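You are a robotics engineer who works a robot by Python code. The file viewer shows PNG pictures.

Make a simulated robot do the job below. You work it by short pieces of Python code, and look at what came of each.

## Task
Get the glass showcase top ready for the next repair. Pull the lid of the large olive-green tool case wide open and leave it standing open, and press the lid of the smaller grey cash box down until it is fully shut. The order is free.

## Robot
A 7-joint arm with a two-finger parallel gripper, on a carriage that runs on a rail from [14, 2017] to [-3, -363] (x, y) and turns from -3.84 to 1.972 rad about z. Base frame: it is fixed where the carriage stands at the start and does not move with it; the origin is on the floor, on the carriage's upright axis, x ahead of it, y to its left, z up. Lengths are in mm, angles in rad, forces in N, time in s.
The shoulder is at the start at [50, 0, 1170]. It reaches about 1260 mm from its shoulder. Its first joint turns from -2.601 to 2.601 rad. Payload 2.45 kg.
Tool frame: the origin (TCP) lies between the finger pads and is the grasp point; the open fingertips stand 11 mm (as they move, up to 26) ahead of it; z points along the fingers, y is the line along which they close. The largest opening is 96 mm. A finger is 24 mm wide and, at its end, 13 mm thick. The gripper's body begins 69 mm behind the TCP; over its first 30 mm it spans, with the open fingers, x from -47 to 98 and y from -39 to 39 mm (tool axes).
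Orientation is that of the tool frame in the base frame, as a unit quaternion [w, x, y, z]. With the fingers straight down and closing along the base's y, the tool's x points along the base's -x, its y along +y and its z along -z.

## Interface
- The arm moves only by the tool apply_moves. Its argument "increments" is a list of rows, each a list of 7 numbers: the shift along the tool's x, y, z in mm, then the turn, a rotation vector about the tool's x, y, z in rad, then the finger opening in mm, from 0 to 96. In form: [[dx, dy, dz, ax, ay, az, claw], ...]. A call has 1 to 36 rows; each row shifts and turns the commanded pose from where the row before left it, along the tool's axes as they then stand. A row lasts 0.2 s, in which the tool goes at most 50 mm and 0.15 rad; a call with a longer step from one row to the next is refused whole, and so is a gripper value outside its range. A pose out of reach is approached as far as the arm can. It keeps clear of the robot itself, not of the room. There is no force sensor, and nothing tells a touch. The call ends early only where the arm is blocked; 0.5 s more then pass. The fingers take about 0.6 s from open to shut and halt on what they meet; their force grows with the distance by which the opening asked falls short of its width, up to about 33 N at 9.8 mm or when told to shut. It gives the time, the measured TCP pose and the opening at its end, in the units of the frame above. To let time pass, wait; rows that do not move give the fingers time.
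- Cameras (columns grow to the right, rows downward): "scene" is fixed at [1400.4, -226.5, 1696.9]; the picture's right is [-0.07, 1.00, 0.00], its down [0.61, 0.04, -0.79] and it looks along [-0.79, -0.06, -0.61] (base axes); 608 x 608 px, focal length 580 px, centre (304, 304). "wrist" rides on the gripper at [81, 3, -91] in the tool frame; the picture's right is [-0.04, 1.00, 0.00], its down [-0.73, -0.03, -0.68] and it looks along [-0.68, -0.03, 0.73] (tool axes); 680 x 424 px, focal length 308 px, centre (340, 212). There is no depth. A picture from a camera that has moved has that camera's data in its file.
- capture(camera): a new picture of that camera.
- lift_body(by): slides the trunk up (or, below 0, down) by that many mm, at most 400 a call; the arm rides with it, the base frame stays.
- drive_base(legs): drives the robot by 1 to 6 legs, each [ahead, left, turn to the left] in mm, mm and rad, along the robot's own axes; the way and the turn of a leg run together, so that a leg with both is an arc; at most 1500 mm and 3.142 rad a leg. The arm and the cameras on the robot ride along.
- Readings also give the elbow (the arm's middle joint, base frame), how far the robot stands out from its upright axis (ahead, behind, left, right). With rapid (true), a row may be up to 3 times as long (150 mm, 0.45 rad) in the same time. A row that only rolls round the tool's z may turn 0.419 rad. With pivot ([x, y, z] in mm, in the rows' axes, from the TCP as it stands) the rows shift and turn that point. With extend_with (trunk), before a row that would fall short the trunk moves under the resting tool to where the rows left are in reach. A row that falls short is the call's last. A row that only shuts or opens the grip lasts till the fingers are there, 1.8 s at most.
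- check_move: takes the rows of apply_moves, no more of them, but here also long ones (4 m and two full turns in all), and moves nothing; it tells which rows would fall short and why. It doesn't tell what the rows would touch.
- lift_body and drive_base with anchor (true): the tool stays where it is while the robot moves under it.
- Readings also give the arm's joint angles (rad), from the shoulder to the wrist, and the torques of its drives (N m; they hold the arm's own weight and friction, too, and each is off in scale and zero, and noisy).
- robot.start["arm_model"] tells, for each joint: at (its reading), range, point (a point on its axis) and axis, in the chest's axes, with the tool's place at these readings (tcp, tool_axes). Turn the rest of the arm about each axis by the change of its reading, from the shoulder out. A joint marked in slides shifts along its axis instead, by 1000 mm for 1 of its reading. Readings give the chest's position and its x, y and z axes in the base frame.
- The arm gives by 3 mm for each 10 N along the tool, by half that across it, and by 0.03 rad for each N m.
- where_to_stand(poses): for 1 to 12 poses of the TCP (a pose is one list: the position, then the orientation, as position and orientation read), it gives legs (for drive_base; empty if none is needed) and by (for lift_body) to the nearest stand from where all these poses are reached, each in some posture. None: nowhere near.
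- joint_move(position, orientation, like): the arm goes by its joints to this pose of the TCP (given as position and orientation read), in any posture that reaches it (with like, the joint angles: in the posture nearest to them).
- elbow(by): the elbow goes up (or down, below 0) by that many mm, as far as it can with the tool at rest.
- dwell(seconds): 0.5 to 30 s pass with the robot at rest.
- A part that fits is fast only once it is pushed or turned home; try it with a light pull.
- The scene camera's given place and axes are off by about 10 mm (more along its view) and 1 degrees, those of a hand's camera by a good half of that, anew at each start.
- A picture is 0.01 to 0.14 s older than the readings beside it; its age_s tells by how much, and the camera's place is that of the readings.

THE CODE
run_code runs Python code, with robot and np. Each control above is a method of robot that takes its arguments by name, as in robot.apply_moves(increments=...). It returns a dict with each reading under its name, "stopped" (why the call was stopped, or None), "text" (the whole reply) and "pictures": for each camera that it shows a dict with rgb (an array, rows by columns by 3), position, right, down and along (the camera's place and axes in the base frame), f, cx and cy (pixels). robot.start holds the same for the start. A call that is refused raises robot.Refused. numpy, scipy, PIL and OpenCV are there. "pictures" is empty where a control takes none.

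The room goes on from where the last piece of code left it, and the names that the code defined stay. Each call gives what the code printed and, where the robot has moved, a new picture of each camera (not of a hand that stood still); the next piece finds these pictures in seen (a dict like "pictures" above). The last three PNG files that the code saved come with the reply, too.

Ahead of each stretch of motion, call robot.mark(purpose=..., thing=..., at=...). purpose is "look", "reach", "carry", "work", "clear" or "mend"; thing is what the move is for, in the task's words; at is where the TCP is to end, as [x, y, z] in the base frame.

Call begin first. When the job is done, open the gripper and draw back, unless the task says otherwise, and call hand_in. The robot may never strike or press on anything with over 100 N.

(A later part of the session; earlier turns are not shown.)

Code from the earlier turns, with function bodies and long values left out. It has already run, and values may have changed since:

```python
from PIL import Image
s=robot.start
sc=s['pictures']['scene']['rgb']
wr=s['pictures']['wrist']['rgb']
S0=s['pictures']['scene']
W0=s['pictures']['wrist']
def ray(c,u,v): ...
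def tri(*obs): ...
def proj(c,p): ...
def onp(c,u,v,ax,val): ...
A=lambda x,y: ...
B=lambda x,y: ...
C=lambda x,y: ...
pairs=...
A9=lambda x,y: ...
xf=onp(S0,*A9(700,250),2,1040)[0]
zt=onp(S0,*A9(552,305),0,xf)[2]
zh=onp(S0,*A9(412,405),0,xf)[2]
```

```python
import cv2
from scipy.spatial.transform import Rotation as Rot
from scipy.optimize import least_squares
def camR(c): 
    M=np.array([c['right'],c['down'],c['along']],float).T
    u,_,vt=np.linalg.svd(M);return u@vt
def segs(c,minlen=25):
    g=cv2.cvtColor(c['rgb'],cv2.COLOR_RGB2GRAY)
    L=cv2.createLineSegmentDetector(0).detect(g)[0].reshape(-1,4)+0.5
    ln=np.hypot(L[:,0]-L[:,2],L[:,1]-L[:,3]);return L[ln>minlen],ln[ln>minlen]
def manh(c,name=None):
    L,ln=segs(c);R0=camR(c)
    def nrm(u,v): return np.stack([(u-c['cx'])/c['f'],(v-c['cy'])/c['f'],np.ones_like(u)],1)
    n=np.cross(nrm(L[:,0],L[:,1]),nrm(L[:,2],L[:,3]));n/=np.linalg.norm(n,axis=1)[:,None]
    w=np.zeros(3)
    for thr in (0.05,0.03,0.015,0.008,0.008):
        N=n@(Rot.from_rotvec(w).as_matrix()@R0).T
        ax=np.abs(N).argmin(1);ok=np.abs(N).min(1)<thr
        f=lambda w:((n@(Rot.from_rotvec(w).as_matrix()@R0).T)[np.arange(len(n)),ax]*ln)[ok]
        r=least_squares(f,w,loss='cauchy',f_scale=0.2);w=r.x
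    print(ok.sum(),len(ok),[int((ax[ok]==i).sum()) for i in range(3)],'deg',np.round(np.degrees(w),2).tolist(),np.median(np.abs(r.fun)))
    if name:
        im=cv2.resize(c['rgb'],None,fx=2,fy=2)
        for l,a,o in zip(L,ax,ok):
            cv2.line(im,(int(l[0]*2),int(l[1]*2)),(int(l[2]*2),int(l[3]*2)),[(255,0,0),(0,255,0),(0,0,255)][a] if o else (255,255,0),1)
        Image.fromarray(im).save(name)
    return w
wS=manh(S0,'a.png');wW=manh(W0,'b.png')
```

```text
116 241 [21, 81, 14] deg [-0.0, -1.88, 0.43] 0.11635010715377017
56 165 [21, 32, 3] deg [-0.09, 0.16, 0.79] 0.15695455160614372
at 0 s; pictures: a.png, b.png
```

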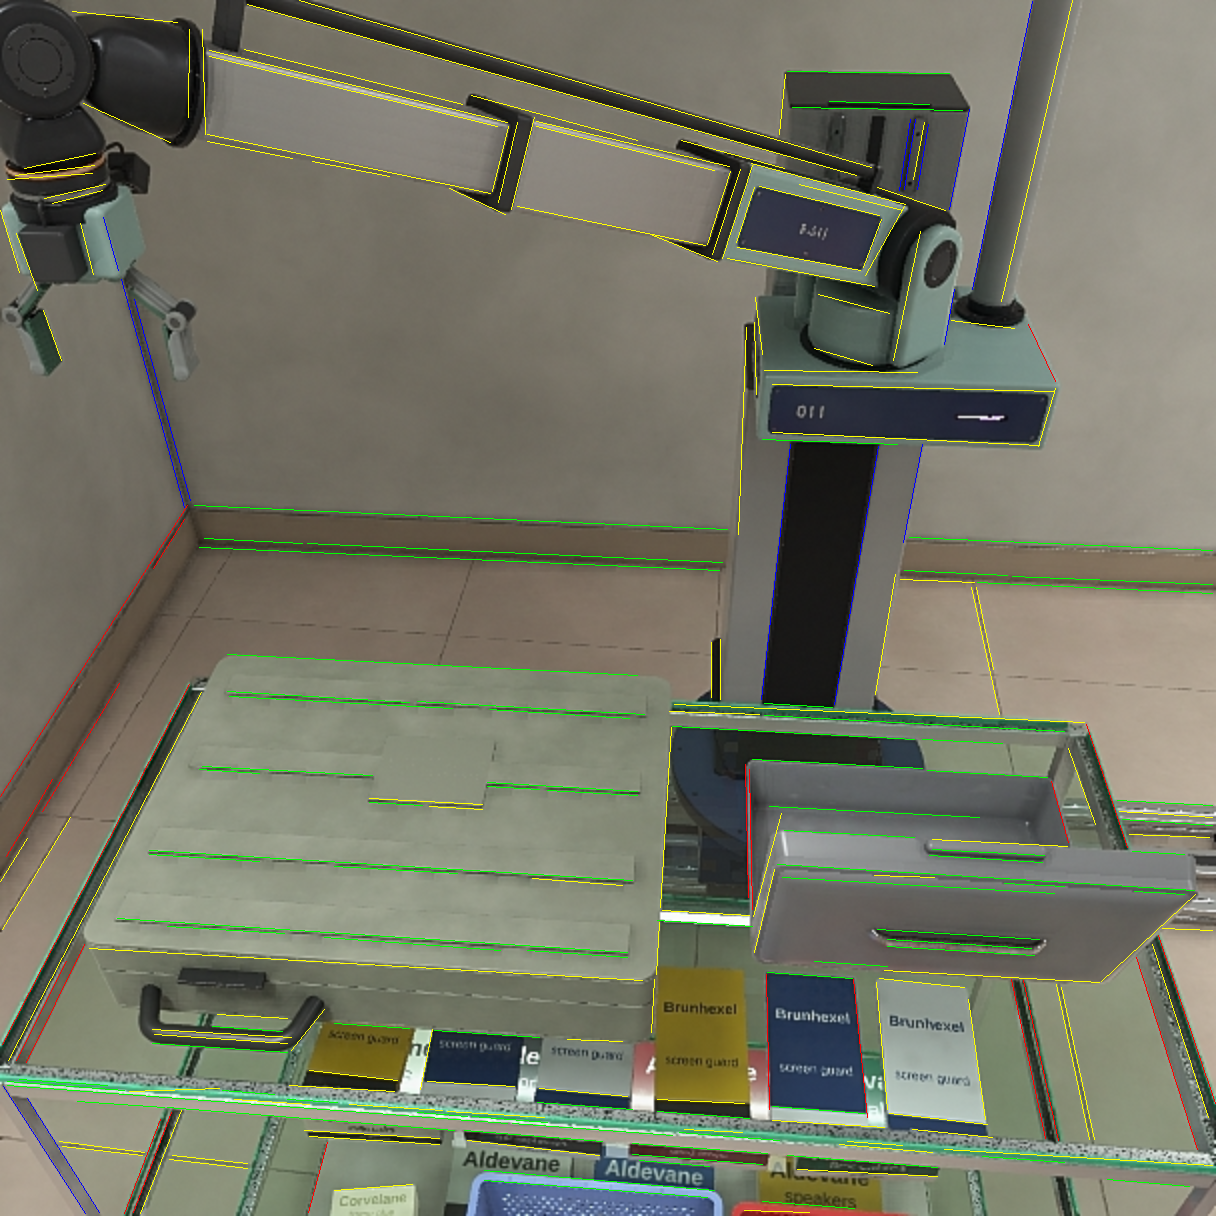

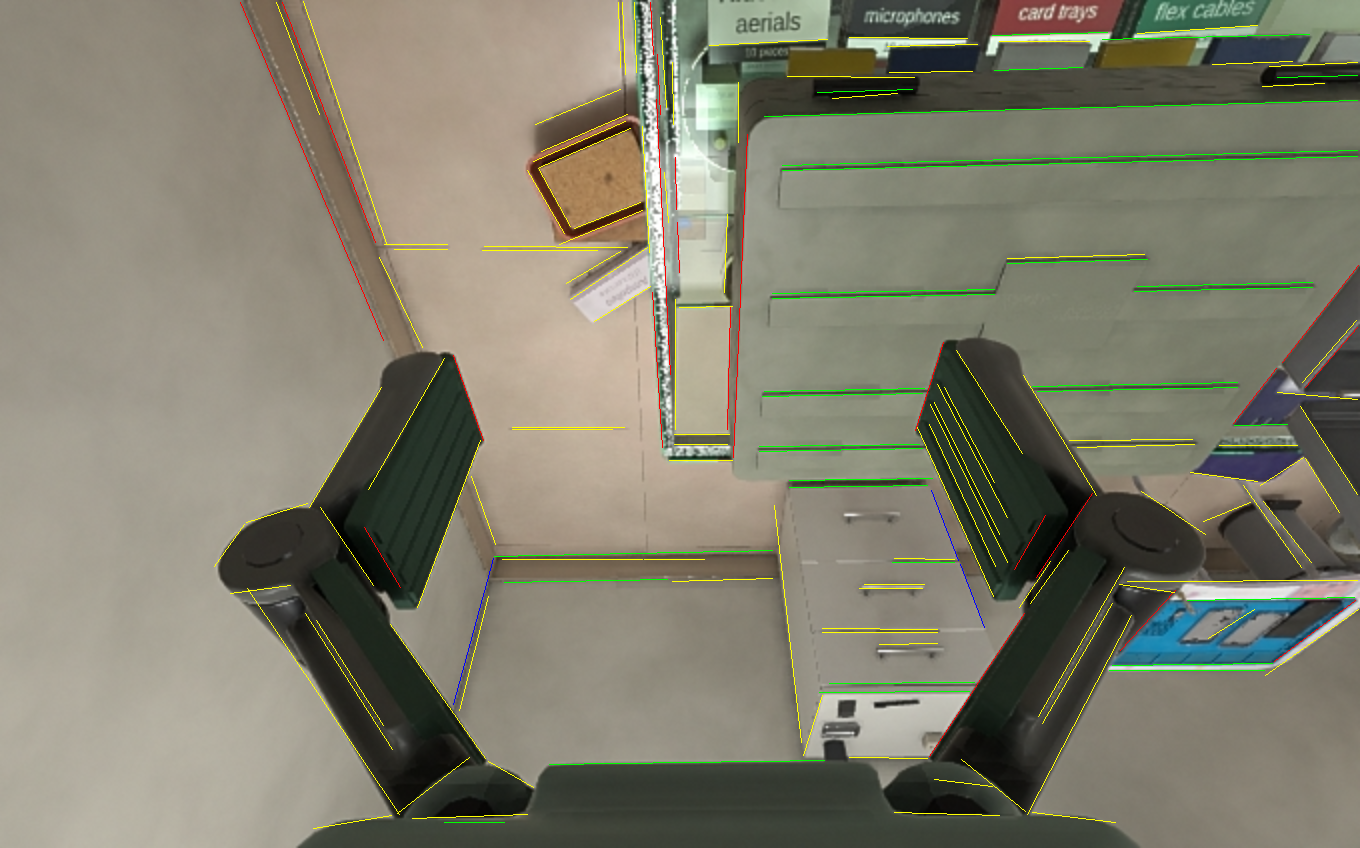

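```python
def qR(q): return Rot.from_quat([q[1],q[2],q[3],q[0]]).as_matrix()
IM={}
def addim(name,pic,kind,rd=None):
    IM[name]=dict(pic=pic,kind=kind,Rt=None if rd is None else qR(rd['orientation']),pt=None if rd is None else np.array(rd['position'],float),R0=camR(pic),p0=np.array(pic['position'],float))
addim('S0',S0,'s',s);addim('W0',W0,'w',s)
CAL=np.zeros(14)
def campose(name,cal):
    im=IM[name]
    if im['kind']=='s':
        return Rot.from_rotvec(cal[0:3]).as_matrix()@im['R0'], im['p0']+cal[3:6], cal[6]
    return im['R0']@Rot.from_rotvec(cal[7:10]).as_matrix(), im['p0']+im['R0']@cal[10:13], cal[13]
def nray(name,u,v,cal):
    c=IM[name]['pic'];R,p,k=campose(name,cal)
    x=(np.asarray(u,float)-c['cx'])/c['f'];y=(np.asarray(v,float)-c['cy'])/c['f'];g=1+k*(x*x+y*y)
    d=np.stack([x*g,y*g,np.ones_like(x)],-1)@R.T
    return p,d
def prj(name,P,cal=None):
    cal=CAL if cal is None else cal
    c=IM[name]['pic'];R,p,k=campose(name,cal);d=(np.asarray(P,float)-p)@R
    xy=d[...,:2]/d[...,2:3];q=xy.copy()
    for _ in range(4): q=xy/(1+k*(q*q).sum(-1,keepdims=True))
    return q*c['f']+[c['cx'],c['cy']]
def onpl(name,uv,ax,val):
    p,d=nray(name,uv[0],uv[1],CAL);return p+d*(val-p[ax])/d[ax]
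def tri2(*obs):
    M_=np.zeros((3,3));b=np.zeros(3)
    for n,uv in obs:
        o,d=nray(n,uv[0],uv[1],CAL);d=d/np.linalg.norm(d);M=np.eye(3)-np.outer(d,d);M_+=M;b+=M@o
    P=np.linalg.solve(M_,b);return P,[round(float(np.linalg.norm(prj(n,P)-uv)),1) for n,uv in obs]
ROOM=Rot.from_rotvec([0,0,-np.arctan2(17,2380)]).as_matrix()
OBS=[];TOOLOBS=[];LINES={}
for k,(a,c) in pairs.items():
    if k=='glasscorner': continue
    OBS+= [(k,'S0',A(*a),1.0),(k,'W0',C(*c),1.0)]
PLANE=[k for k in pairs if k!='glasscorner']
# pad tip corners (sx: sign of tool x, sy: sign of tool y)
TOOLOBS=[('S0',(-1,-1),(143/6,1127/6),95.8),('S0',(1,-1),(186/6,1082/6),95.8),('S0',(-1,1),(520/6,1135/6),95.8),
('W0',(1,-1),(80+440/3,140+112/3),95.8),('W0',(-1,-1),(80+485/3,140+240/3),95.8),('W0',(1,1),(80+1177/3,140+93/3),95.8),('W0',(-1,1),(80+1135/3,140+225/3),95.8)]
def picklines(name,cal,thr,minlen=25,mask=None):
    L,ln=segs(IM[name]['pic'],minlen)
    if mask is not None:
        m=mask(L);L=L[m];ln=ln[m]
    _,d1=nray(name,L[:,0],L[:,1],cal);_,d2=nray(name,L[:,2],L[:,3],cal)
    n=np.cross(d1,d2);n/=np.linalg.norm(n,axis=1)[:,None];N=n@ROOM
    ok=np.abs(N).min(1)<thr;LINES[name]=(L[ok],ln[ok],np.abs(N).argmin(1)[ok])
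def BA(cal0,verbose=True):
    names=sorted({o[0] for o in OBS});idx={n:i for i,n in enumerate(names)}
    global CAL
    CAL=cal0.copy()
    P0=np.array([tri2(*[(o[1],np.array(o[2])) for o in OBS if o[0]==n])[0] for n in names])
    def res(x):
        cal=x[:14];hw,tz=x[14:16];P=x[16:].reshape(-1,3);r=[]
        r+=list(cal[0:3]/0.02)+list(cal[3:6]/10)+[cal[6]/0.002]+list(cal[7:10]/0.01)+list(cal[10:13]/5)+[cal[13]/0.002,(hw-11.5)/1,(tz-11)/0.7]
        for n,im,uv,sg in OBS: r+=list((prj(im,P[idx[n]],cal)-uv)/sg)
        for im,(sx,sy),uv,gap in TOOLOBS:
            q=IM[im]['pt']+IM[im]['Rt']@[sx*hw,sy*gap/2,tz];r+=list((prj(im,q,cal)-uv)/(1.0 if IM[im]['kind']=='s' else 2.0))
        z=np.array([P[idx[n],2] for n in PLANE]);r+=list((z-z.mean())/0.5)
        for im,(L,ln,ax) in LINES.items():
            _,d1=nray(im,L[:,0],L[:,1],cal);_,d2=nray(im,L[:,2],L[:,3],cal)
            n=np.cross(d1,d2);n/=np.linalg.norm(n,axis=1)[:,None]
            r+=list((n@ROOM)[np.arange(len(n)),ax]*np.minimum(ln,120)/0.4)
        return np.array(r)
    x0=np.r_[cal0,11.5,11,P0.ravel()]
    r=least_squares(res,x0,loss='soft_l1',x_scale=np.r_[[.01]*3,[5]*3,.01,[.01]*3,[5]*3,.01,1,1,[5]*P0.size])
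    CAL=r.x[:14].copy();PT={n:r.x[16:].reshape(-1,3)[i] for n,i in idx.items()}
    if verbose:
        print('scene',np.round(np.degrees(CAL[:3]),2).tolist(),CAL[3:6],round(CAL[6],4),'wrist',np.round(np.degrees(CAL[7:10]),2).tolist(),CAL[10:13],round(CAL[13],4),r.x[14:16])
        for n in names: print(n,PT[n],[(o[1],np.round(prj(o[1],PT[n])-o[2],1).tolist()) for o in OBS if o[0]==n])
        for im,(sx,sy),uv,gap in TOOLOBS: print(im,sx,sy,prj(im,IM[im]['pt']+IM[im]['Rt']@[sx*r.x[14],sy*gap/2,r.x[15]])-uv)
    return PT
c0=np.zeros(14);c0[:3]=np.radians([0,-1.88,0.02])
picklines('S0',c0,0.012);picklines('W0',c0,0.02)
PT=BA(c0)
```

```text
scene [-0.03, -1.79, 0.02] [ 1.9  0.6 -1.1] -0.0003 wrist [0.13, 0.25, -0.32] [-2.9 -2.7  4.5] -0.0009 [11.6 10.9]
plbl [ 751.8 -454.  1019.4] [('S0', [0.0, 0.1]), ('W0', [-0.0, -0.0])]
plbr [ 752.8 -364.6 1019.4] [('S0', [0.2, -0.2]), ('W0', [-0.2, 0.1])]
r1fl [ 712.7 -601.8 1019.4] [('S0', [0.2, -0.3]), ('W0', [-0.1, 0.2])]
r2br [ 775.9 -246.6 1019.4] [('S0', [-0.3, 0.5]), ('W0', [0.2, -0.2])]
r2fl [ 797.6 -602.5 1019.3] [('S0', [0.2, -0.3]), ('W0', [-0.2, 0.3])]
r3br [ 860.9 -246.6 1019.4] [('S0', [0.0, 0.1]), ('W0', [-0.0, -0.1])]
r3fl [ 881.8 -603.1 1019.3] [('S0', [0.0, -0.3]), ('W0', [0.0, 0.3])]
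r4br [ 920.2 -246.9 1019.4] [('S0', [0.1, 0.2]), ('W0', [-0.1, -0.3])]
r4fl [ 941.1 -603.7 1019.4] [('S0', [0.2, 0.1]), ('W0', [-0.3, -0.0])]
S0 -1 -1 [ 0.  -0.3]
S0 1 -1 [-0.4 -0.1]
S0 -1 1 [-0.4  0.6]
W0 1 -1 [0.3 0.3]
W0 -1 -1 [0.  0.1]
W0 1 1 [-0.  -0.4]
W0 -1 1 [ 0.3 -0.5]
at 0 s; pictures: none, as the robot has not moved
```

```python
zt=1018
for k,a in {'fl':(185,688),'fr':(1290,758),'bl':(455,111),'br':(1320,155),'left':(300,400),'right':(1328,450)}.items(): print(k,onpl('S0',A(*a),2,zt))
for k,a in {'bl':(335,233),'br':(1510,200),'fl':(290,960),'fr':(1170,950),'left':(283,600),'right':(1400,690)}.items(): print('w',k,onpl('W0',C(*a),2,zt))
xf=onpl('S0',A9(700,250),2,zt)[0];print('xf',xf)
for k,a in {'seam':(1100,378),'seamL':(300,323),'bottom':(900,520),'tab_bl':(552,305),'tab_br':(925,326),'tab_root_low':(938,362),'handle_l':(412,405),'handle_r':(1148,458)}.items(): print(k,onpl('S0',A9(*a),0,xf))
zz=onpl('S0',A9(552,305),0,xf)[2]
for k,a in {'tab_fl':(532,360),'tab_fr':(915,385),'tab_fl2':(528,378),'tab_fr2':(912,403)}.items(): print(k,onpl('S0',A9(*a),2,zz))
print('glass corner',tri2(('S0',np.array(A(-20,950))),('W0',np.array(C(130,918)))))
B7=lambda x,y:np.array((560+x/7,100+y/7))
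print('cash lid hinge-side top corner',tri2(('S0',np.array(B(183,742))),('W0',B7(578,775))))
Image.fromarray(sc).crop((360,370,440,500)).resize((800,1300),Image.BICUBIC).save('a.png')
Image.fromarray(sc).crop((450,370,608,500)).resize((1422,1170),Image.BICUBIC).save('b.png')
```

```text
fl [ 960.5 -612.2 1018. ]
fr [ 961.4 -234.7 1018. ]
bl [ 663.6 -616.5 1018. ]
br [ 666.1 -235.5 1018. ]
left [ 831.6 -621.7 1018. ]
right [ 829.1 -226.6 1018. ]
w bl [ 661.3 -611.6 1018. ]
w br [ 663.6 -297.1 1018. ]
w fl [ 956.4 -612.7 1018. ]
w fr [ 961.9 -233.8 1018. ]
w left [ 776.1 -621.9 1018. ]
w right [ 825.9 -223.1 1018. ]
xf 963.5944456830183
seam [ 963.6 -468.8  990.3]
seamL [ 963.6 -594.2  991.7]
bottom [ 963.6 -508.7  946.4]
tab_bl [ 963.6 -552.2 1000.9]
tab_br [ 963.6 -494.  1001.5]
tab_root_low [ 963.6 -493.8  991.9]
handle_l [ 963.6 -581.9  970.7]
handle_r [ 963.6 -464.9  968.9]
tab_fl [ 973.1 -551.8 1000.9]
tab_fr [ 973.3 -492.7 1000.9]
tab_fl2 [ 976.2 -551.3 1000.9]
tab_fr2 [ 976.3 -492.2 1000.9]
glass corner (array([1014.4, -687.1,  934.1]), [0.0, 0.0])
cash lid hinge-side top corner (array([ 922.7, -159.5,  995.3]), [1.0, 1.1])
at 0 s; pictures: a.png, b.png
```

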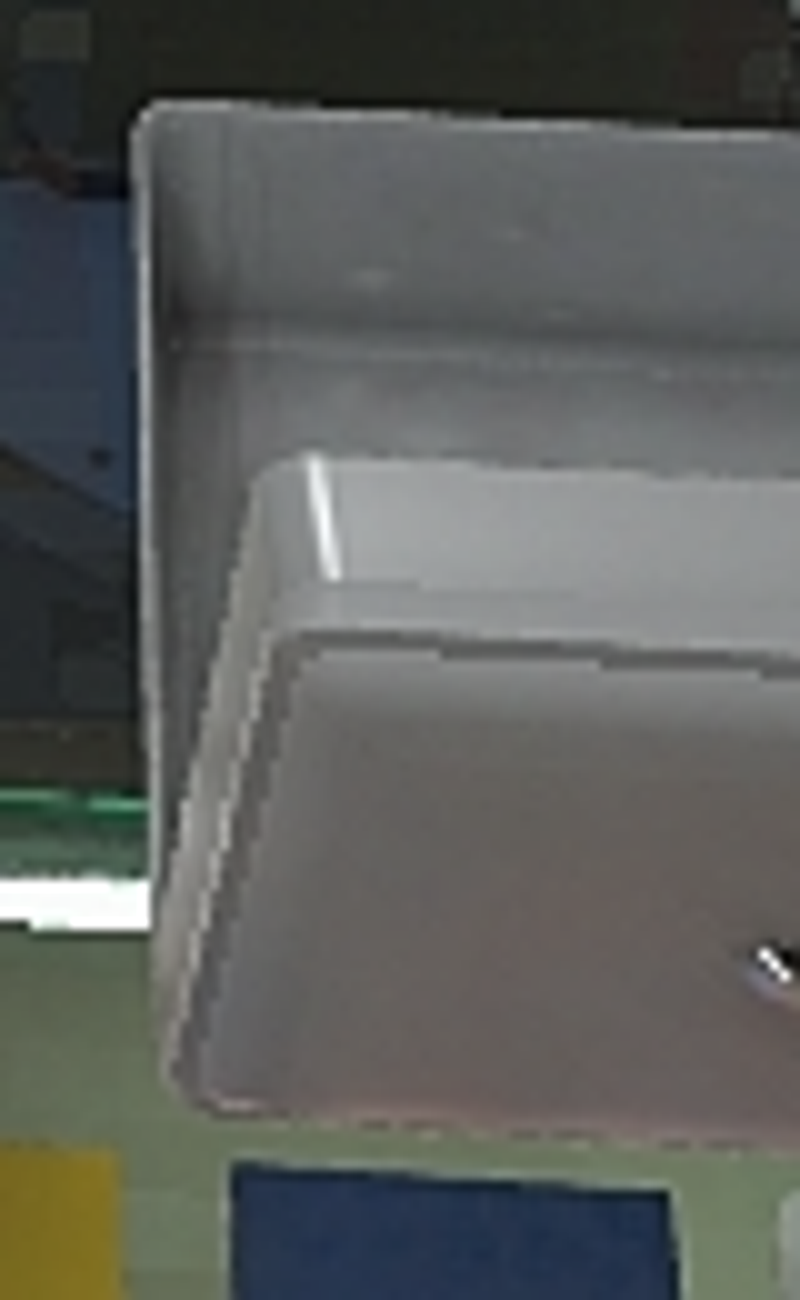

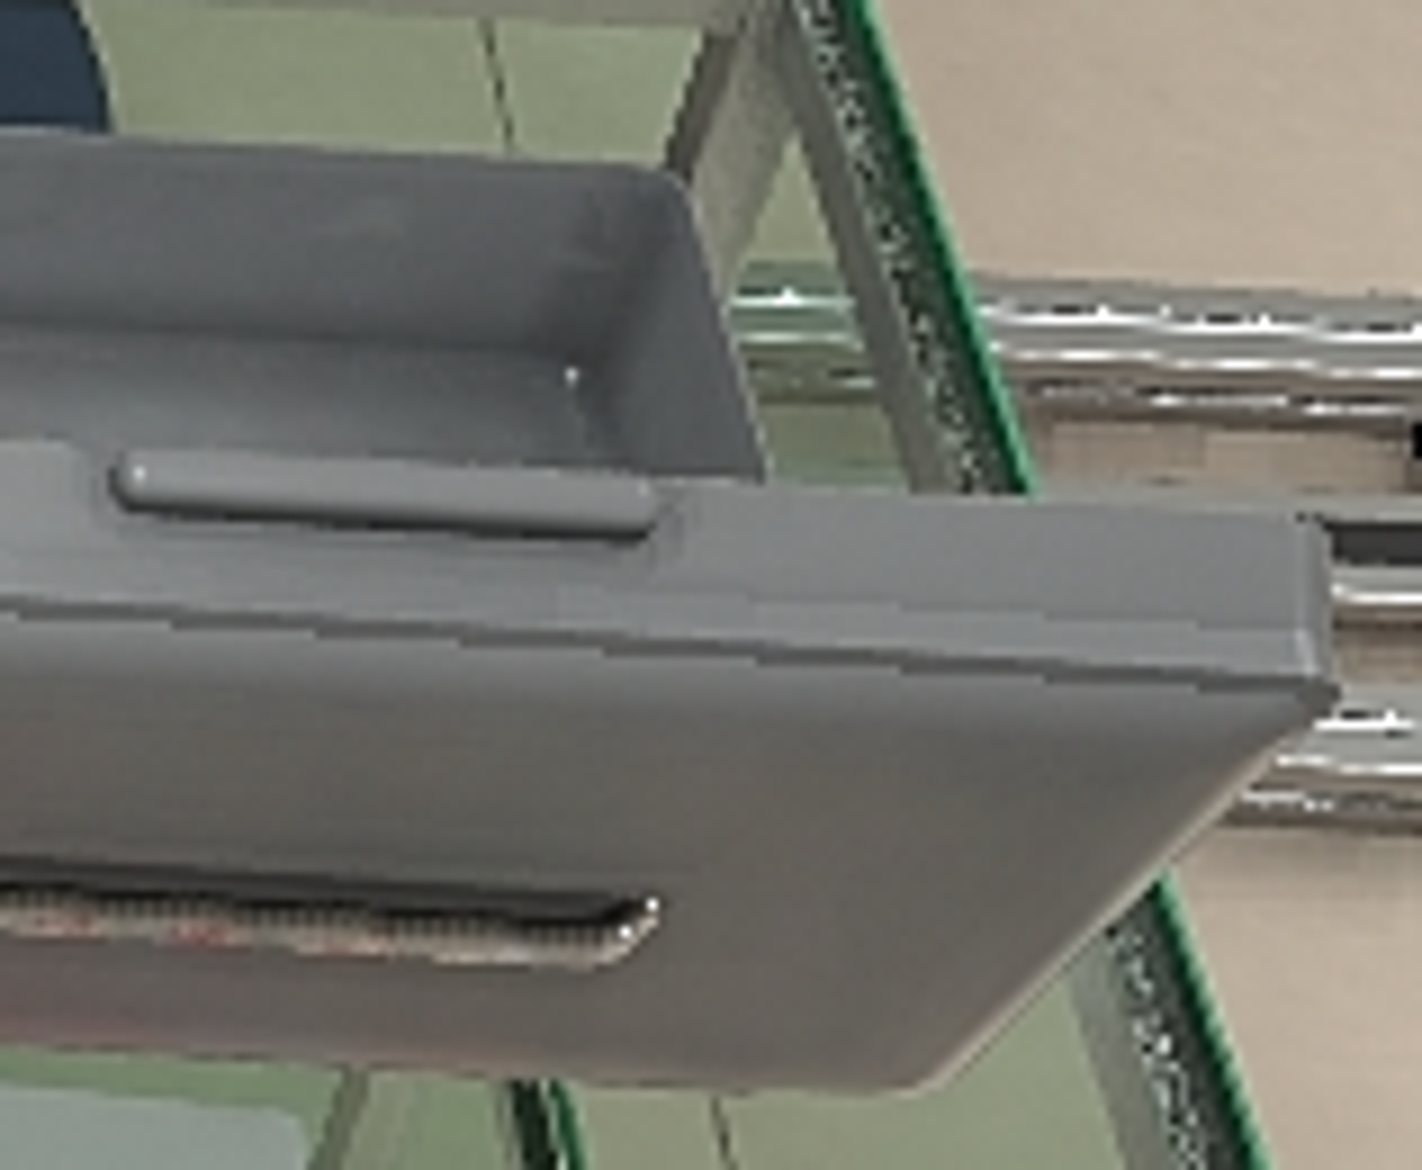

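```python
E=lambda x,y:np.array((360+x/10,370+y/10))
F=lambda x,y:np.array((450+x/9,370+y/9))
yl=-160
for k,a in {'rim far-left':(635,672),'bottom far-left':(567,578),'lid rim hinge':(632,708),'lid top hinge':(578,775),'lid rim at edge':(840,1020),'lid top at edge':(840,1190),'base rim at edge':(840,425)}.items(): print(k,onpl('W0',B7(*a),1,yl))
zr=onpl('W0',B7(635,672),1,yl)[2]
print('rim front-left',onpl('S0',E(128,98),2,zr),'front-right',onpl('S0',F(685,167),2,zr), 'left side', onpl('S0',E(148,900),2,zr))
# the lid's top corners: same width as the base
wl=onpl('S0',E(128,98),2,zr)[1];wr_=onpl('S0',F(685,167),2,zr)[1]
for k,(l,r_) in {'rim':(E(255,452),F(1335,515)),'top':(E(275,628),F(1345,682)),'hinge top':(E(160,1105),F(925,1095))}.items():
    print(k,onpl('S0',l,1,wl),onpl('S0',r_,1,wr_))
```

```text
rim far-left [ 893.5 -160.   991.4]
bottom far-left [ 887.  -160.   963.7]
lid rim hinge [ 900.2 -160.   996.4]
lid top hinge [ 920.9 -160.   997. ]
lid rim at edge [ 921.  -160.  1074.4]
lid top at edge [ 948.3 -160.  1098.5]
base rim at edge [ 826.  -160.   990.8]
rim front-left [ 732.4 -161.6  991.4] front-right [734.7  86.6 991.4] left side [ 890.5 -162.   991.4]
rim [ 937.6 -161.6 1146.6] [ 942.4   86.6 1151.2]
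top [ 973.1 -161.6 1158. ] [ 959.2   86.6 1138.3]
hinge top [ 928.8 -161.6  997.6] [916.   86.6 977.4]
at 0 s; pictures: none, as the robot has not moved
```

```python
from scipy.interpolate import CubicSpline
from scipy.spatial.transform import Slerp
RD=np.diag([-1.,1,-1])
cmd={'p':np.array(s['position'],float),'R':qR(s['orientation'])}
def rows_for(poses,p=None,R=None):
    p=cmd['p'].copy() if p is None else p;R=cmd['R'].copy() if R is None else R;out=[]
    for P,Rn,g in poses:
        out.append([*map(float,R.T@(np.array(P)-p)),*map(float,Rot.from_matrix(R.T@Rn).as_rotvec()),float(g)]);p=np.array(P,float);R=Rn
    return out
def show(r):
    for k in ('stopped','time','position','orientation','finger_gap','joint angles','joint torques','robot x, y, heading','chest position'): print(k,r.get(k))
LOG=[]
def go(poses):
    rows=rows_for(poses);a=np.array(rows)
    assert np.linalg.norm(a[:,:3],axis=1).max()<=50 and np.linalg.norm(a[:,3:6],axis=1).max()<=0.15,(np.linalg.norm(a[:,:3],axis=1).max(),np.linalg.norm(a[:,3:6],axis=1).max())
    r=robot.apply_moves(increments=rows);cmd['p']=np.array(poses[-1][0],float);cmd['R']=poses[-1][1];LOG.append(r)
    show(r);print('cmd',cmd['p'],'err',np.array(r['position'])-cmd['p'],'roterr deg',np.degrees(Rot.from_matrix(qR(r['orientation'])@cmd['R'].T).as_rotvec()))
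    return r
def ease(n,ramp=2):
    v=np.ones(n)
    for i in range(min(ramp,n//2)): v[i]=v[-1-i]=(i+1)/(ramp+1)
    return np.cumsum(v)/v.sum()
def path(pts,n,R1=None,g0=0,g1=0,ramp=2):
    P=np.array([cmd['p']]+[np.array(q,float) for q in pts]);d=np.r_[0,np.cumsum(np.linalg.norm(np.diff(P,axis=0),axis=1))]
    cs=CubicSpline(d/d[-1],P,bc_type='natural');t=np.linspace(0,1,400);Q=cs(t);al=np.r_[0,np.cumsum(np.linalg.norm(np.diff(Q,axis=0),axis=1))];al/=al[-1]
    R1=cmd['R'] if R1 is None else R1;sl=Slerp([0,1],Rot.from_matrix([cmd['R'],R1]))
    return [(cs(np.interp(e,al,t)),sl(min(e,1)).as_matrix(),g0+(g1-g0)*min(e,1)) for e in ease(n,ramp)]
ps=path([(870,-170,1265)],14,RD,96,0)
chk=rows_for(ps+[(np.array((1000,-37,1215.)),RD,0),(np.array((1000,-37,1140.)),RD,0),(np.array((760,-37,1035.)),RD,0)])
print(robot.check_move(increments=chk)['text'])
robot.mark(purpose='reach',thing='lid of the grey cash box',at=[995,-37,1140])
r1=go(ps);print(r1['pictures'].keys())
```

```text
every row is in reach
stopped None
time 3.4
position [870.2, -168.0, 1268.4]
orientation [0.0, 0.001, 1.0, -0.001]
finger_gap 0.2
joint angles [0.202, 1.93, 0.216, 0.216, 0.0, -1.929, -0.199]
joint torques [0.41, 29.17, 14.94, 11.32, 0.06, 0.15, -0.31]
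robot x, y, heading [1.6, 0.3, 0.002]
chest position [-0.1, -0.0, 1170.0]
cmd [ 870. -170. 1265.] err [0.2 2.  3.4] roterr deg [-0.1  0.  -0.1]
dict_keys([])
at 3 s; pictures: scene, wrist
```

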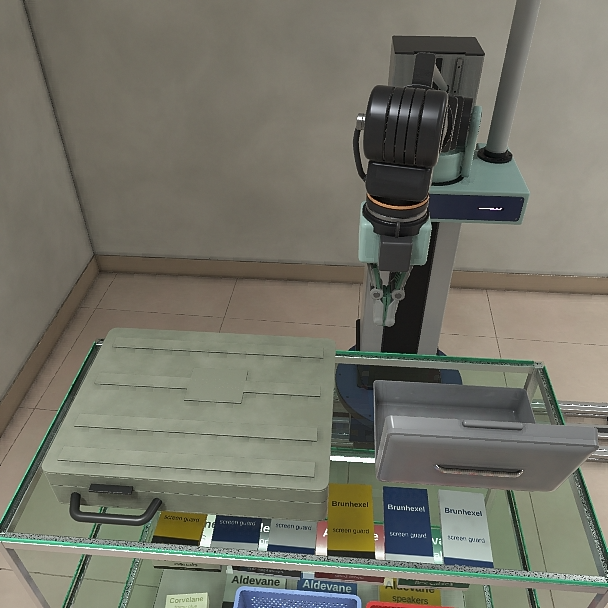

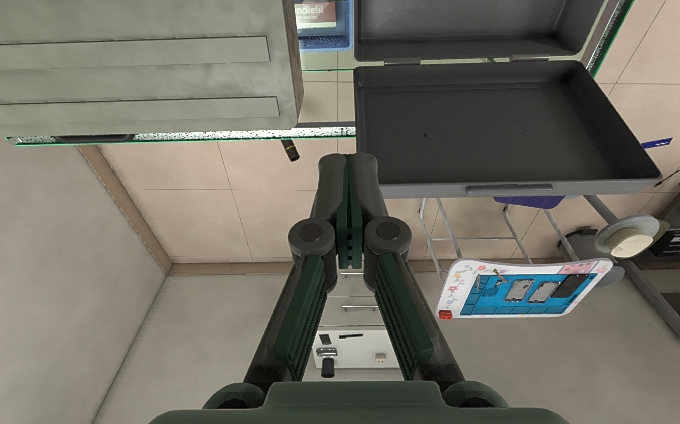

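```python
rw=robot.capture(camera='wrist');show(rw)
addim('W1',rw['pictures']['wrist'],'w',rw);addim('S1',seen['scene'],'s',rw)
w1=IM['W1']['pic']['rgb']
print(IM['W1']['Rt'].T@(IM['W1']['p0']-IM['W1']['pt']), IM['W0']['Rt'].T@(IM['W0']['p0']-IM['W0']['pt']))
Image.fromarray(w1).crop((330,0,680,220)).resize((1400,880),Image.BICUBIC).point(lambda v:min(255,v*1.6)).save('a.png')
Image.fromarray(w1).crop((0,0,350,170)).resize((1400,680),Image.BICUBIC).save('b.png')
Image.fromarray(seen['scene']['rgb']).crop((350,240,430,340)).resize((800,1000),Image.BICUBIC).save('c.png')
for n in ('r3br','r4br'): print(n,prj('W1',PT[n])*4)
print(prj('S1',np.array(rw['position'])+[11.6,0,-26]))
```

```text
stopped None
time None
position None
orientation None
finger_gap None
joint angles None
joint torques None
robot x, y, heading None
chest position None
Traceback (most recent call last):
  File "code9", line 3, in <module>
    addim('W1',rw['pictures']['wrist'],'w',rw);addim('S1',seen['scene'],'s',rw)
    ~~~~~^^^^^^^^^^^^^^^^^^^^^^^^^^^^^^^^^^^^^
  File "code5", line 5, in addim
    IM[name]=dict(pic=pic,kind=kind,Rt=None if rd is None else qR(rd['orientation']),pt=None if rd is None else np.array(rd['position'],float),R0=camR(pic),p0=np.array(pic['position'],float))
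                                                                  ~~^^^^^^^^^^^^^^^
KeyError: 'orientation'
at 3 s; pictures: none, as the robot has not moved
```

```python
print(rw['text'])
Rm=IM['W0']['Rt'].T@IM['W0']['R0'];pm=IM['W0']['Rt'].T@(IM['W0']['p0']-IM['W0']['pt'])
def toolpose(wp):
    Rt=camR(wp)@Rm.T;return np.array(wp['position'])-Rt@pm,Rt
def addpair(k,pics=None):
    pics=seen if pics is None else pics
    pt,Rt=toolpose(pics['wrist']);q=Rot.from_matrix(Rt).as_quat();rd={'position':pt,'orientation':[q[3],*q[:3]]}
    addim('W%s'%k,pics['wrist'],'w',rd);addim('S%s'%k,pics['scene'],'s',rd);print('tool',pt)
addpair(1)
w1=IM['W1']['pic']['rgb']
Image.fromarray(w1).crop((330,0,680,220)).resize((1400,880),Image.BICUBIC).point(lambda v:min(255,v*1.6)).save('a.png')
Image.fromarray(w1).crop((0,0,350,170)).resize((1400,680),Image.BICUBIC).save('b.png')
Image.fromarray(seen['scene']['rgb']).crop((350,240,430,340)).resize((800,1000),Image.BICUBIC).save('c.png')
for n in ('r3br','r4br'): print(n,prj('W1',PT[n])*4)
print((prj('S1',IM['S1']['pt']+[11.6,0,-26])-[350,240])*10)
```

```text
taken
tool [ 871.  -168.3 1265.4]
r3br [1050.5  137.5]
r4br [1094.5  381.9]
[348.8 875.4]
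at 3 s; pictures: a.png, b.png, c.png
```

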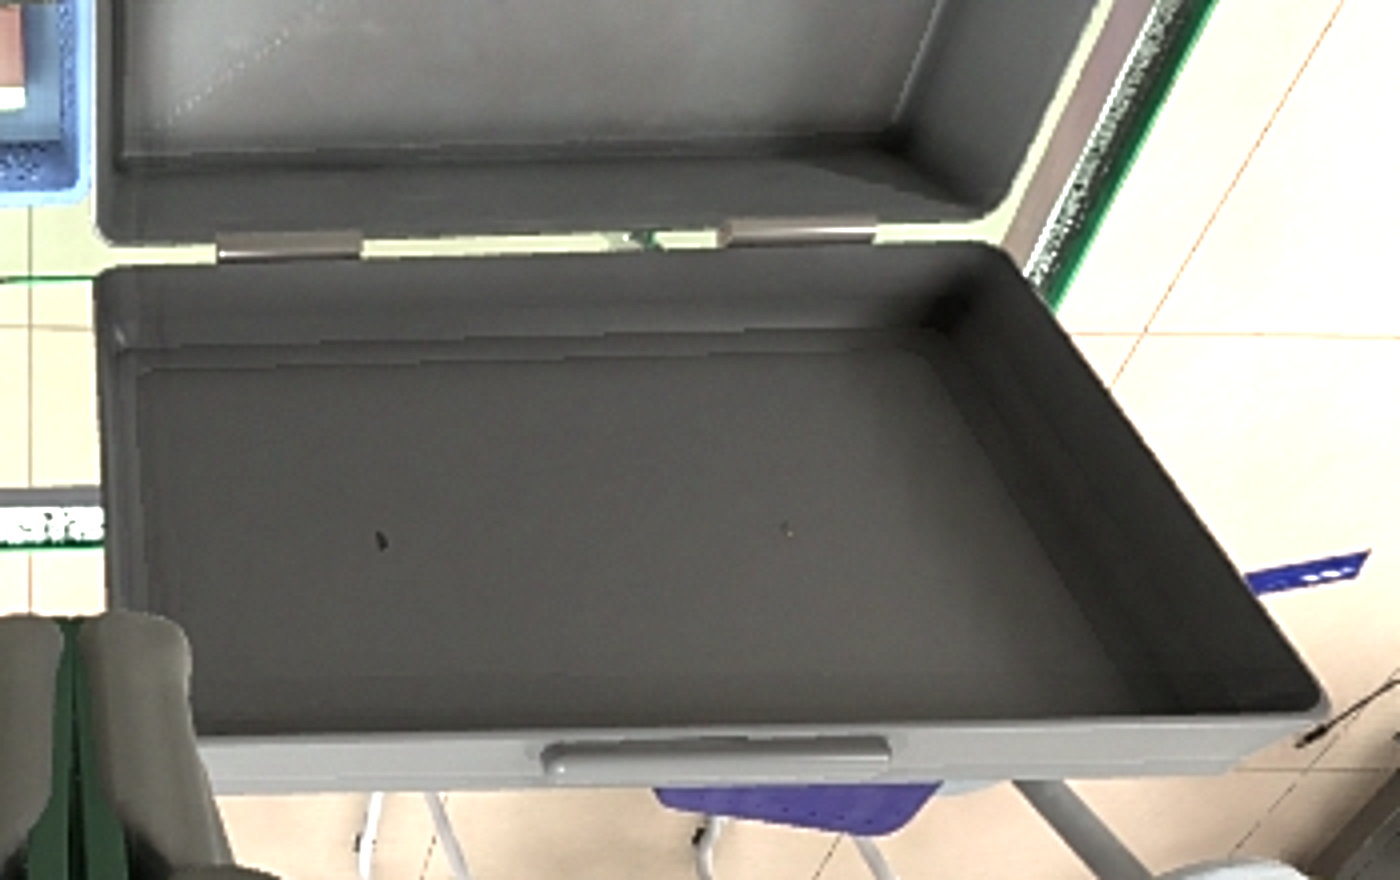

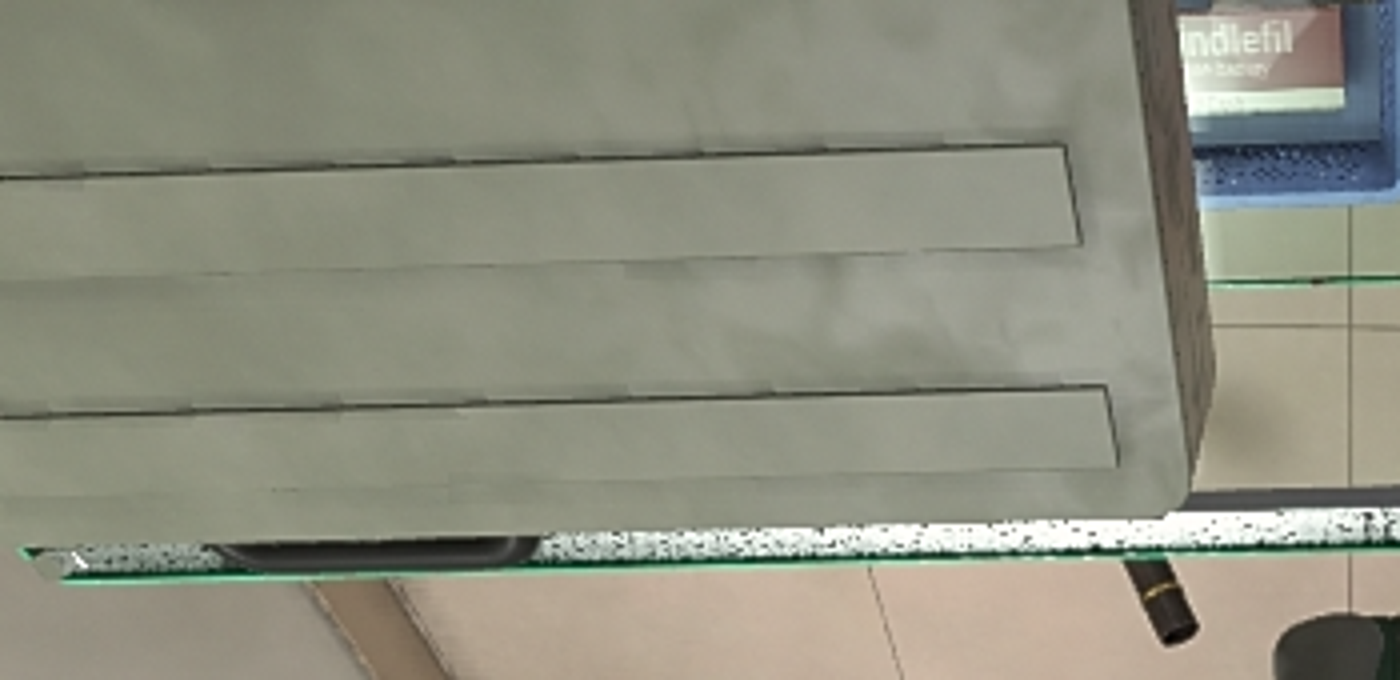

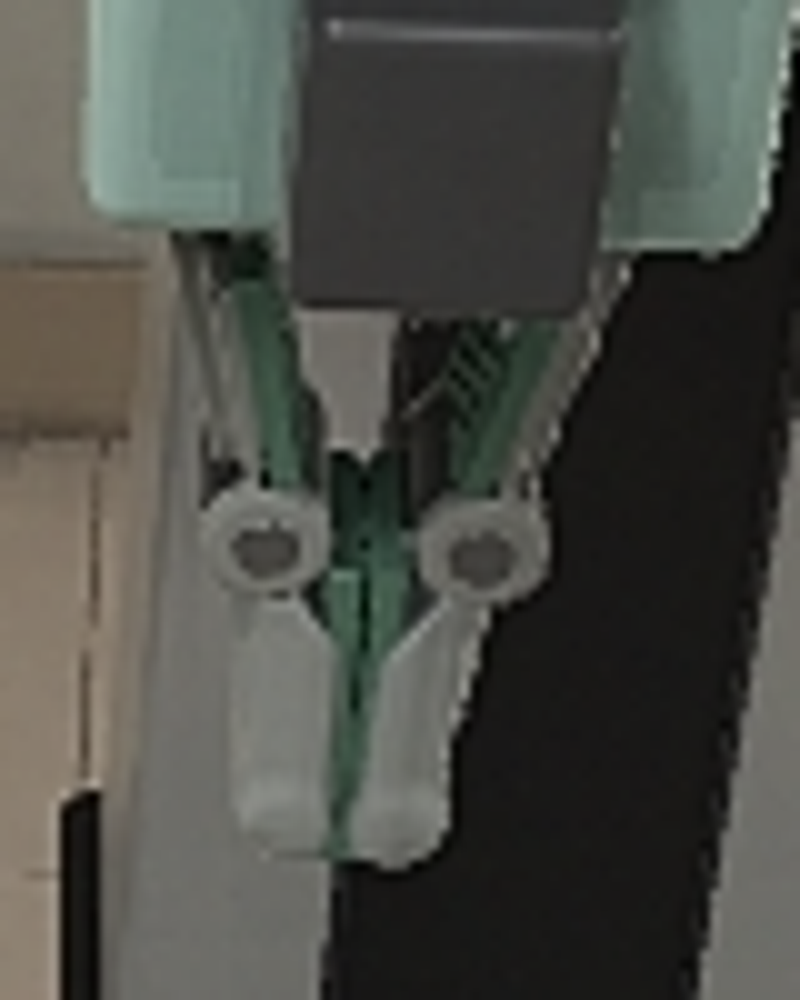

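```python
G=lambda x,y:np.array((330+x/4,y/4))
OBS+=[('r3br','W1',(1064/4,145/4),1.0),('r4br','W1',(1106/4,386/4),1.0),('r3fr','W1',(1081/4,244/4),1.0),('r4fr','W1',(1118/4,465/4),1.0),('r3fr','S0',A(1268,565),1.0),('r4fr','S0',A(1257,709),1.0),
('lipL','W1',G(556,760),1.5),('lipL','S0',F(133,480),1.5),('lipR','W1',G(880,755),1.5),('lipR','S0',F(640,508),1.5),
('lidRimR','W1',G(1332,712),1.5),('lidRimR','S0',F(1335,520),1.5)]
PLANE+=['r3fr','r4fr']
picklines('W1',CAL,0.012,mask=lambda L:(np.abs(L[:,0]-345)>110)|(L[:,1]<150))
PT=BA(CAL)
print('lid top R',tri2(('W1',G(1245,772)),('S0',F(1340,685))))
for k,a in {'hingeL0':(218,250),'hingeL1':(362,247),'hingeR0':(730,234),'hingeR1':(875,231)}.items(): print(k,onpl('W1',G(*a),2,993))
```

```text
scene [-0.04, -1.77, 0.02] [ 5.2  2.3 -0.2] -0.0002 wrist [0.05, 0.22, -0.38] [-2.8 -2.8  3.8] -0.0002 [11.7 10.9]
lidRimR [ 946.6   87.1 1150.8] [('W1', [0.6, 0.2]), ('S0', [-1.0, 0.9])]
lipL [ 951.6  -68.2 1153.3] [('W1', [0.2, 0.0]), ('S0', [-0.3, 0.1])]
lipR [ 952.    -2.6 1153.9] [('W1', [-0.0, -0.0]), ('S0', [0.1, -0.0])]
plbl [ 752.5 -453.3 1018.1] [('S0', [0.0, 0.1]), ('W0', [-0.0, -0.0])]
plbr [ 753.5 -363.5 1018.1] [('S0', [0.2, -0.3]), ('W0', [-0.2, 0.1])]
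r1fl [ 713.3 -601.7 1018.1] [('S0', [0.1, -0.2]), ('W0', [-0.1, 0.1])]
r2br [ 776.6 -245.  1018.1] [('S0', [-0.2, 0.4]), ('W0', [0.1, -0.2])]
r2fl [ 798.6 -602.4 1018.1] [('S0', [0.2, -0.2]), ('W0', [-0.1, 0.2])]
r3br [ 862.7 -244.6 1018.1] [('S0', [0.4, 0.4]), ('W0', [-0.1, 0.2]), ('W1', [-0.2, -0.3])]
r3fl [ 883.2 -602.9 1018.1] [('S0', [-0.1, -0.2]), ('W0', [0.1, 0.2])]
r3fr [ 885.6 -244.6 1018.1] [('W1', [-0.0, 0.1]), ('S0', [0.0, -0.2])]
r4br [ 922.  -244.9 1018.2] [('S0', [0.4, 0.4]), ('W0', [-0.1, -0.2]), ('W1', [-0.3, -0.1])]
r4fl [ 942.8 -603.5 1018.2] [('S0', [0.1, 0.2]), ('W0', [-0.2, -0.2])]
r4fr [ 945.4 -245.2 1018.1] [('W1', [0.1, 0.2]), ('S0', [-0.1, -0.3])]
S0 -1 -1 [ 0.2 -0.6]
S0 1 -1 [-0.2 -0.3]
S0 -1 1 [-0.5  0.3]
W0 1 -1 [0.8 0.2]
W0 -1 -1 [ 0.6 -0. ]
W0 1 1 [-0.6 -0.3]
W0 -1 1 [-0.3 -0.4]
lid top R (array([ 966.8,   85.1, 1144.8]), [1.1, 0.6])
hingeL0 [ 898.8 -124.9  993. ]
hingeL1 [899.4 -85.5 993. ]
hingeR0 [899.6  14.1 993. ]
hingeR1 [900.2  53.2 993. ]
at 3 s; pictures: none, as the robot has not moved
```

```python
HC=np.array([899.5,993.]);YC=-35.5
def cash(th,u=140,n=24):
    t=np.radians(th);c=HC+u*np.array([-np.cos(t),np.sin(t)])+n*np.array([np.sin(t),np.cos(t)])
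    return np.array([c[0]+12,YC,c[1]+25])
ps=path([(950,-78,1243),(993,-40,1200),(992,YC,1146)],9,RD,0,0)
for p_,_,_ in ps: print(p_)
robot.mark(purpose='reach',thing='lid of the grey cash box',at=[992,YC,1146])
r2=go(ps)
robot.mark(purpose='work',thing='lid of the grey cash box',at=cash(0).tolist())
ps=[(cash(th),RD,0) for th in (110,106,101,95,89,83,77,72,68)]
r3=go(ps)
```

```text
[ 877.4 -160.5 1264.1]
[ 892.3 -141.7 1261.9]
[ 915.2 -114.3 1256.9]
[ 939.1  -88.6 1248.3]
[ 963.6  -65.7 1235. ]
[ 985.9  -46.6 1214.4]
[ 995.5  -36.5 1181.9]
[ 993.7  -35.4 1157.9]
[ 992.   -35.5 1146. ]
stopped None
time 5.6
position [992.0, -35.3, 1149.1]
orientation [0.0, 0.001, 1.0, 0.0]
finger_gap 0.2
joint angles [0.037, 1.775, 0.251, 0.251, 0.0, -1.775, -0.033]
joint torques [0.1, 32.81, 8.52, 6.31, 0.03, 0.15, -0.39]
robot x, y, heading [1.6, 0.3, 0.002]
chest position [0.0, -0.0, 1170.0]
cmd [ 992.   -35.5 1146. ] err [0.  0.2 3.1] roterr deg [ 0.   0.  -0.1]
stopped None
time 7.9
position [881.8, -34.9, 1158.6]
orientation [0.0, 0.001, 1.0, 0.0]
finger_gap 0.2
joint angles [0.042, 1.813, 0.199, 0.199, 0.0, -1.812, -0.038]
joint torques [1.0, 28.29, 10.14, 7.3, 0.08, -0.05, -0.4]
robot x, y, heading [1.6, 0.3, 0.002]
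chest position [0.0, -0.0, 1170.0]
cmd [ 881.3  -35.5 1156.8] err [0.5 0.6 1.8] roterr deg [ 0.   0.  -0.1]
at 8 s; pictures: scene, wrist
```

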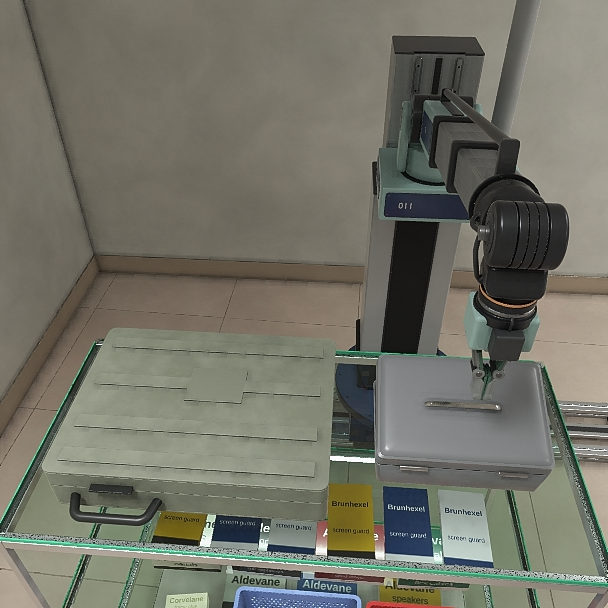

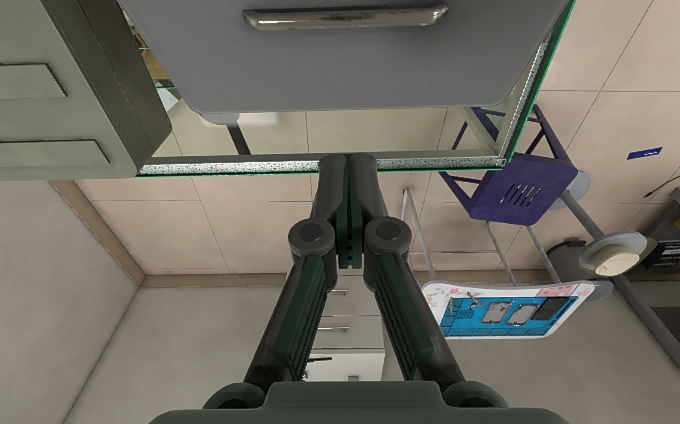

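```python
addpair(2)
s2=seen['scene']['rgb'];w2=seen['wrist']['rgb']
Image.fromarray(s2).crop((360,335,570,505)).resize((1470,1190),Image.BICUBIC).save('a.png')
Image.fromarray(w2).crop((100,0,600,180)).resize((1500,540),Image.BICUBIC).save('b.png')
im=cv2.resize(s2[335:505,360:570],None,fx=7,fy=7,interpolation=cv2.INTER_CUBIC)
def boxdraw(im,name,off,k,pts,col):
    q=((prj(name,np.array(pts,float))-off)*k).astype(np.int32);cv2.polylines(im,[q],True,col,1)
for z,col in ((993,(255,0,0)),(1014,(0,255,0))):
    boxdraw(im,'S2',[360,335],7,[(734.5,-160,z),(896,-160,z),(897,88,z),(735.5,88,z)],col)
Image.fromarray(im).save('c.png')
```

```text
tool [ 883.9  -33.2 1157.5]
at 8 s; pictures: a.png, b.png, c.png
```

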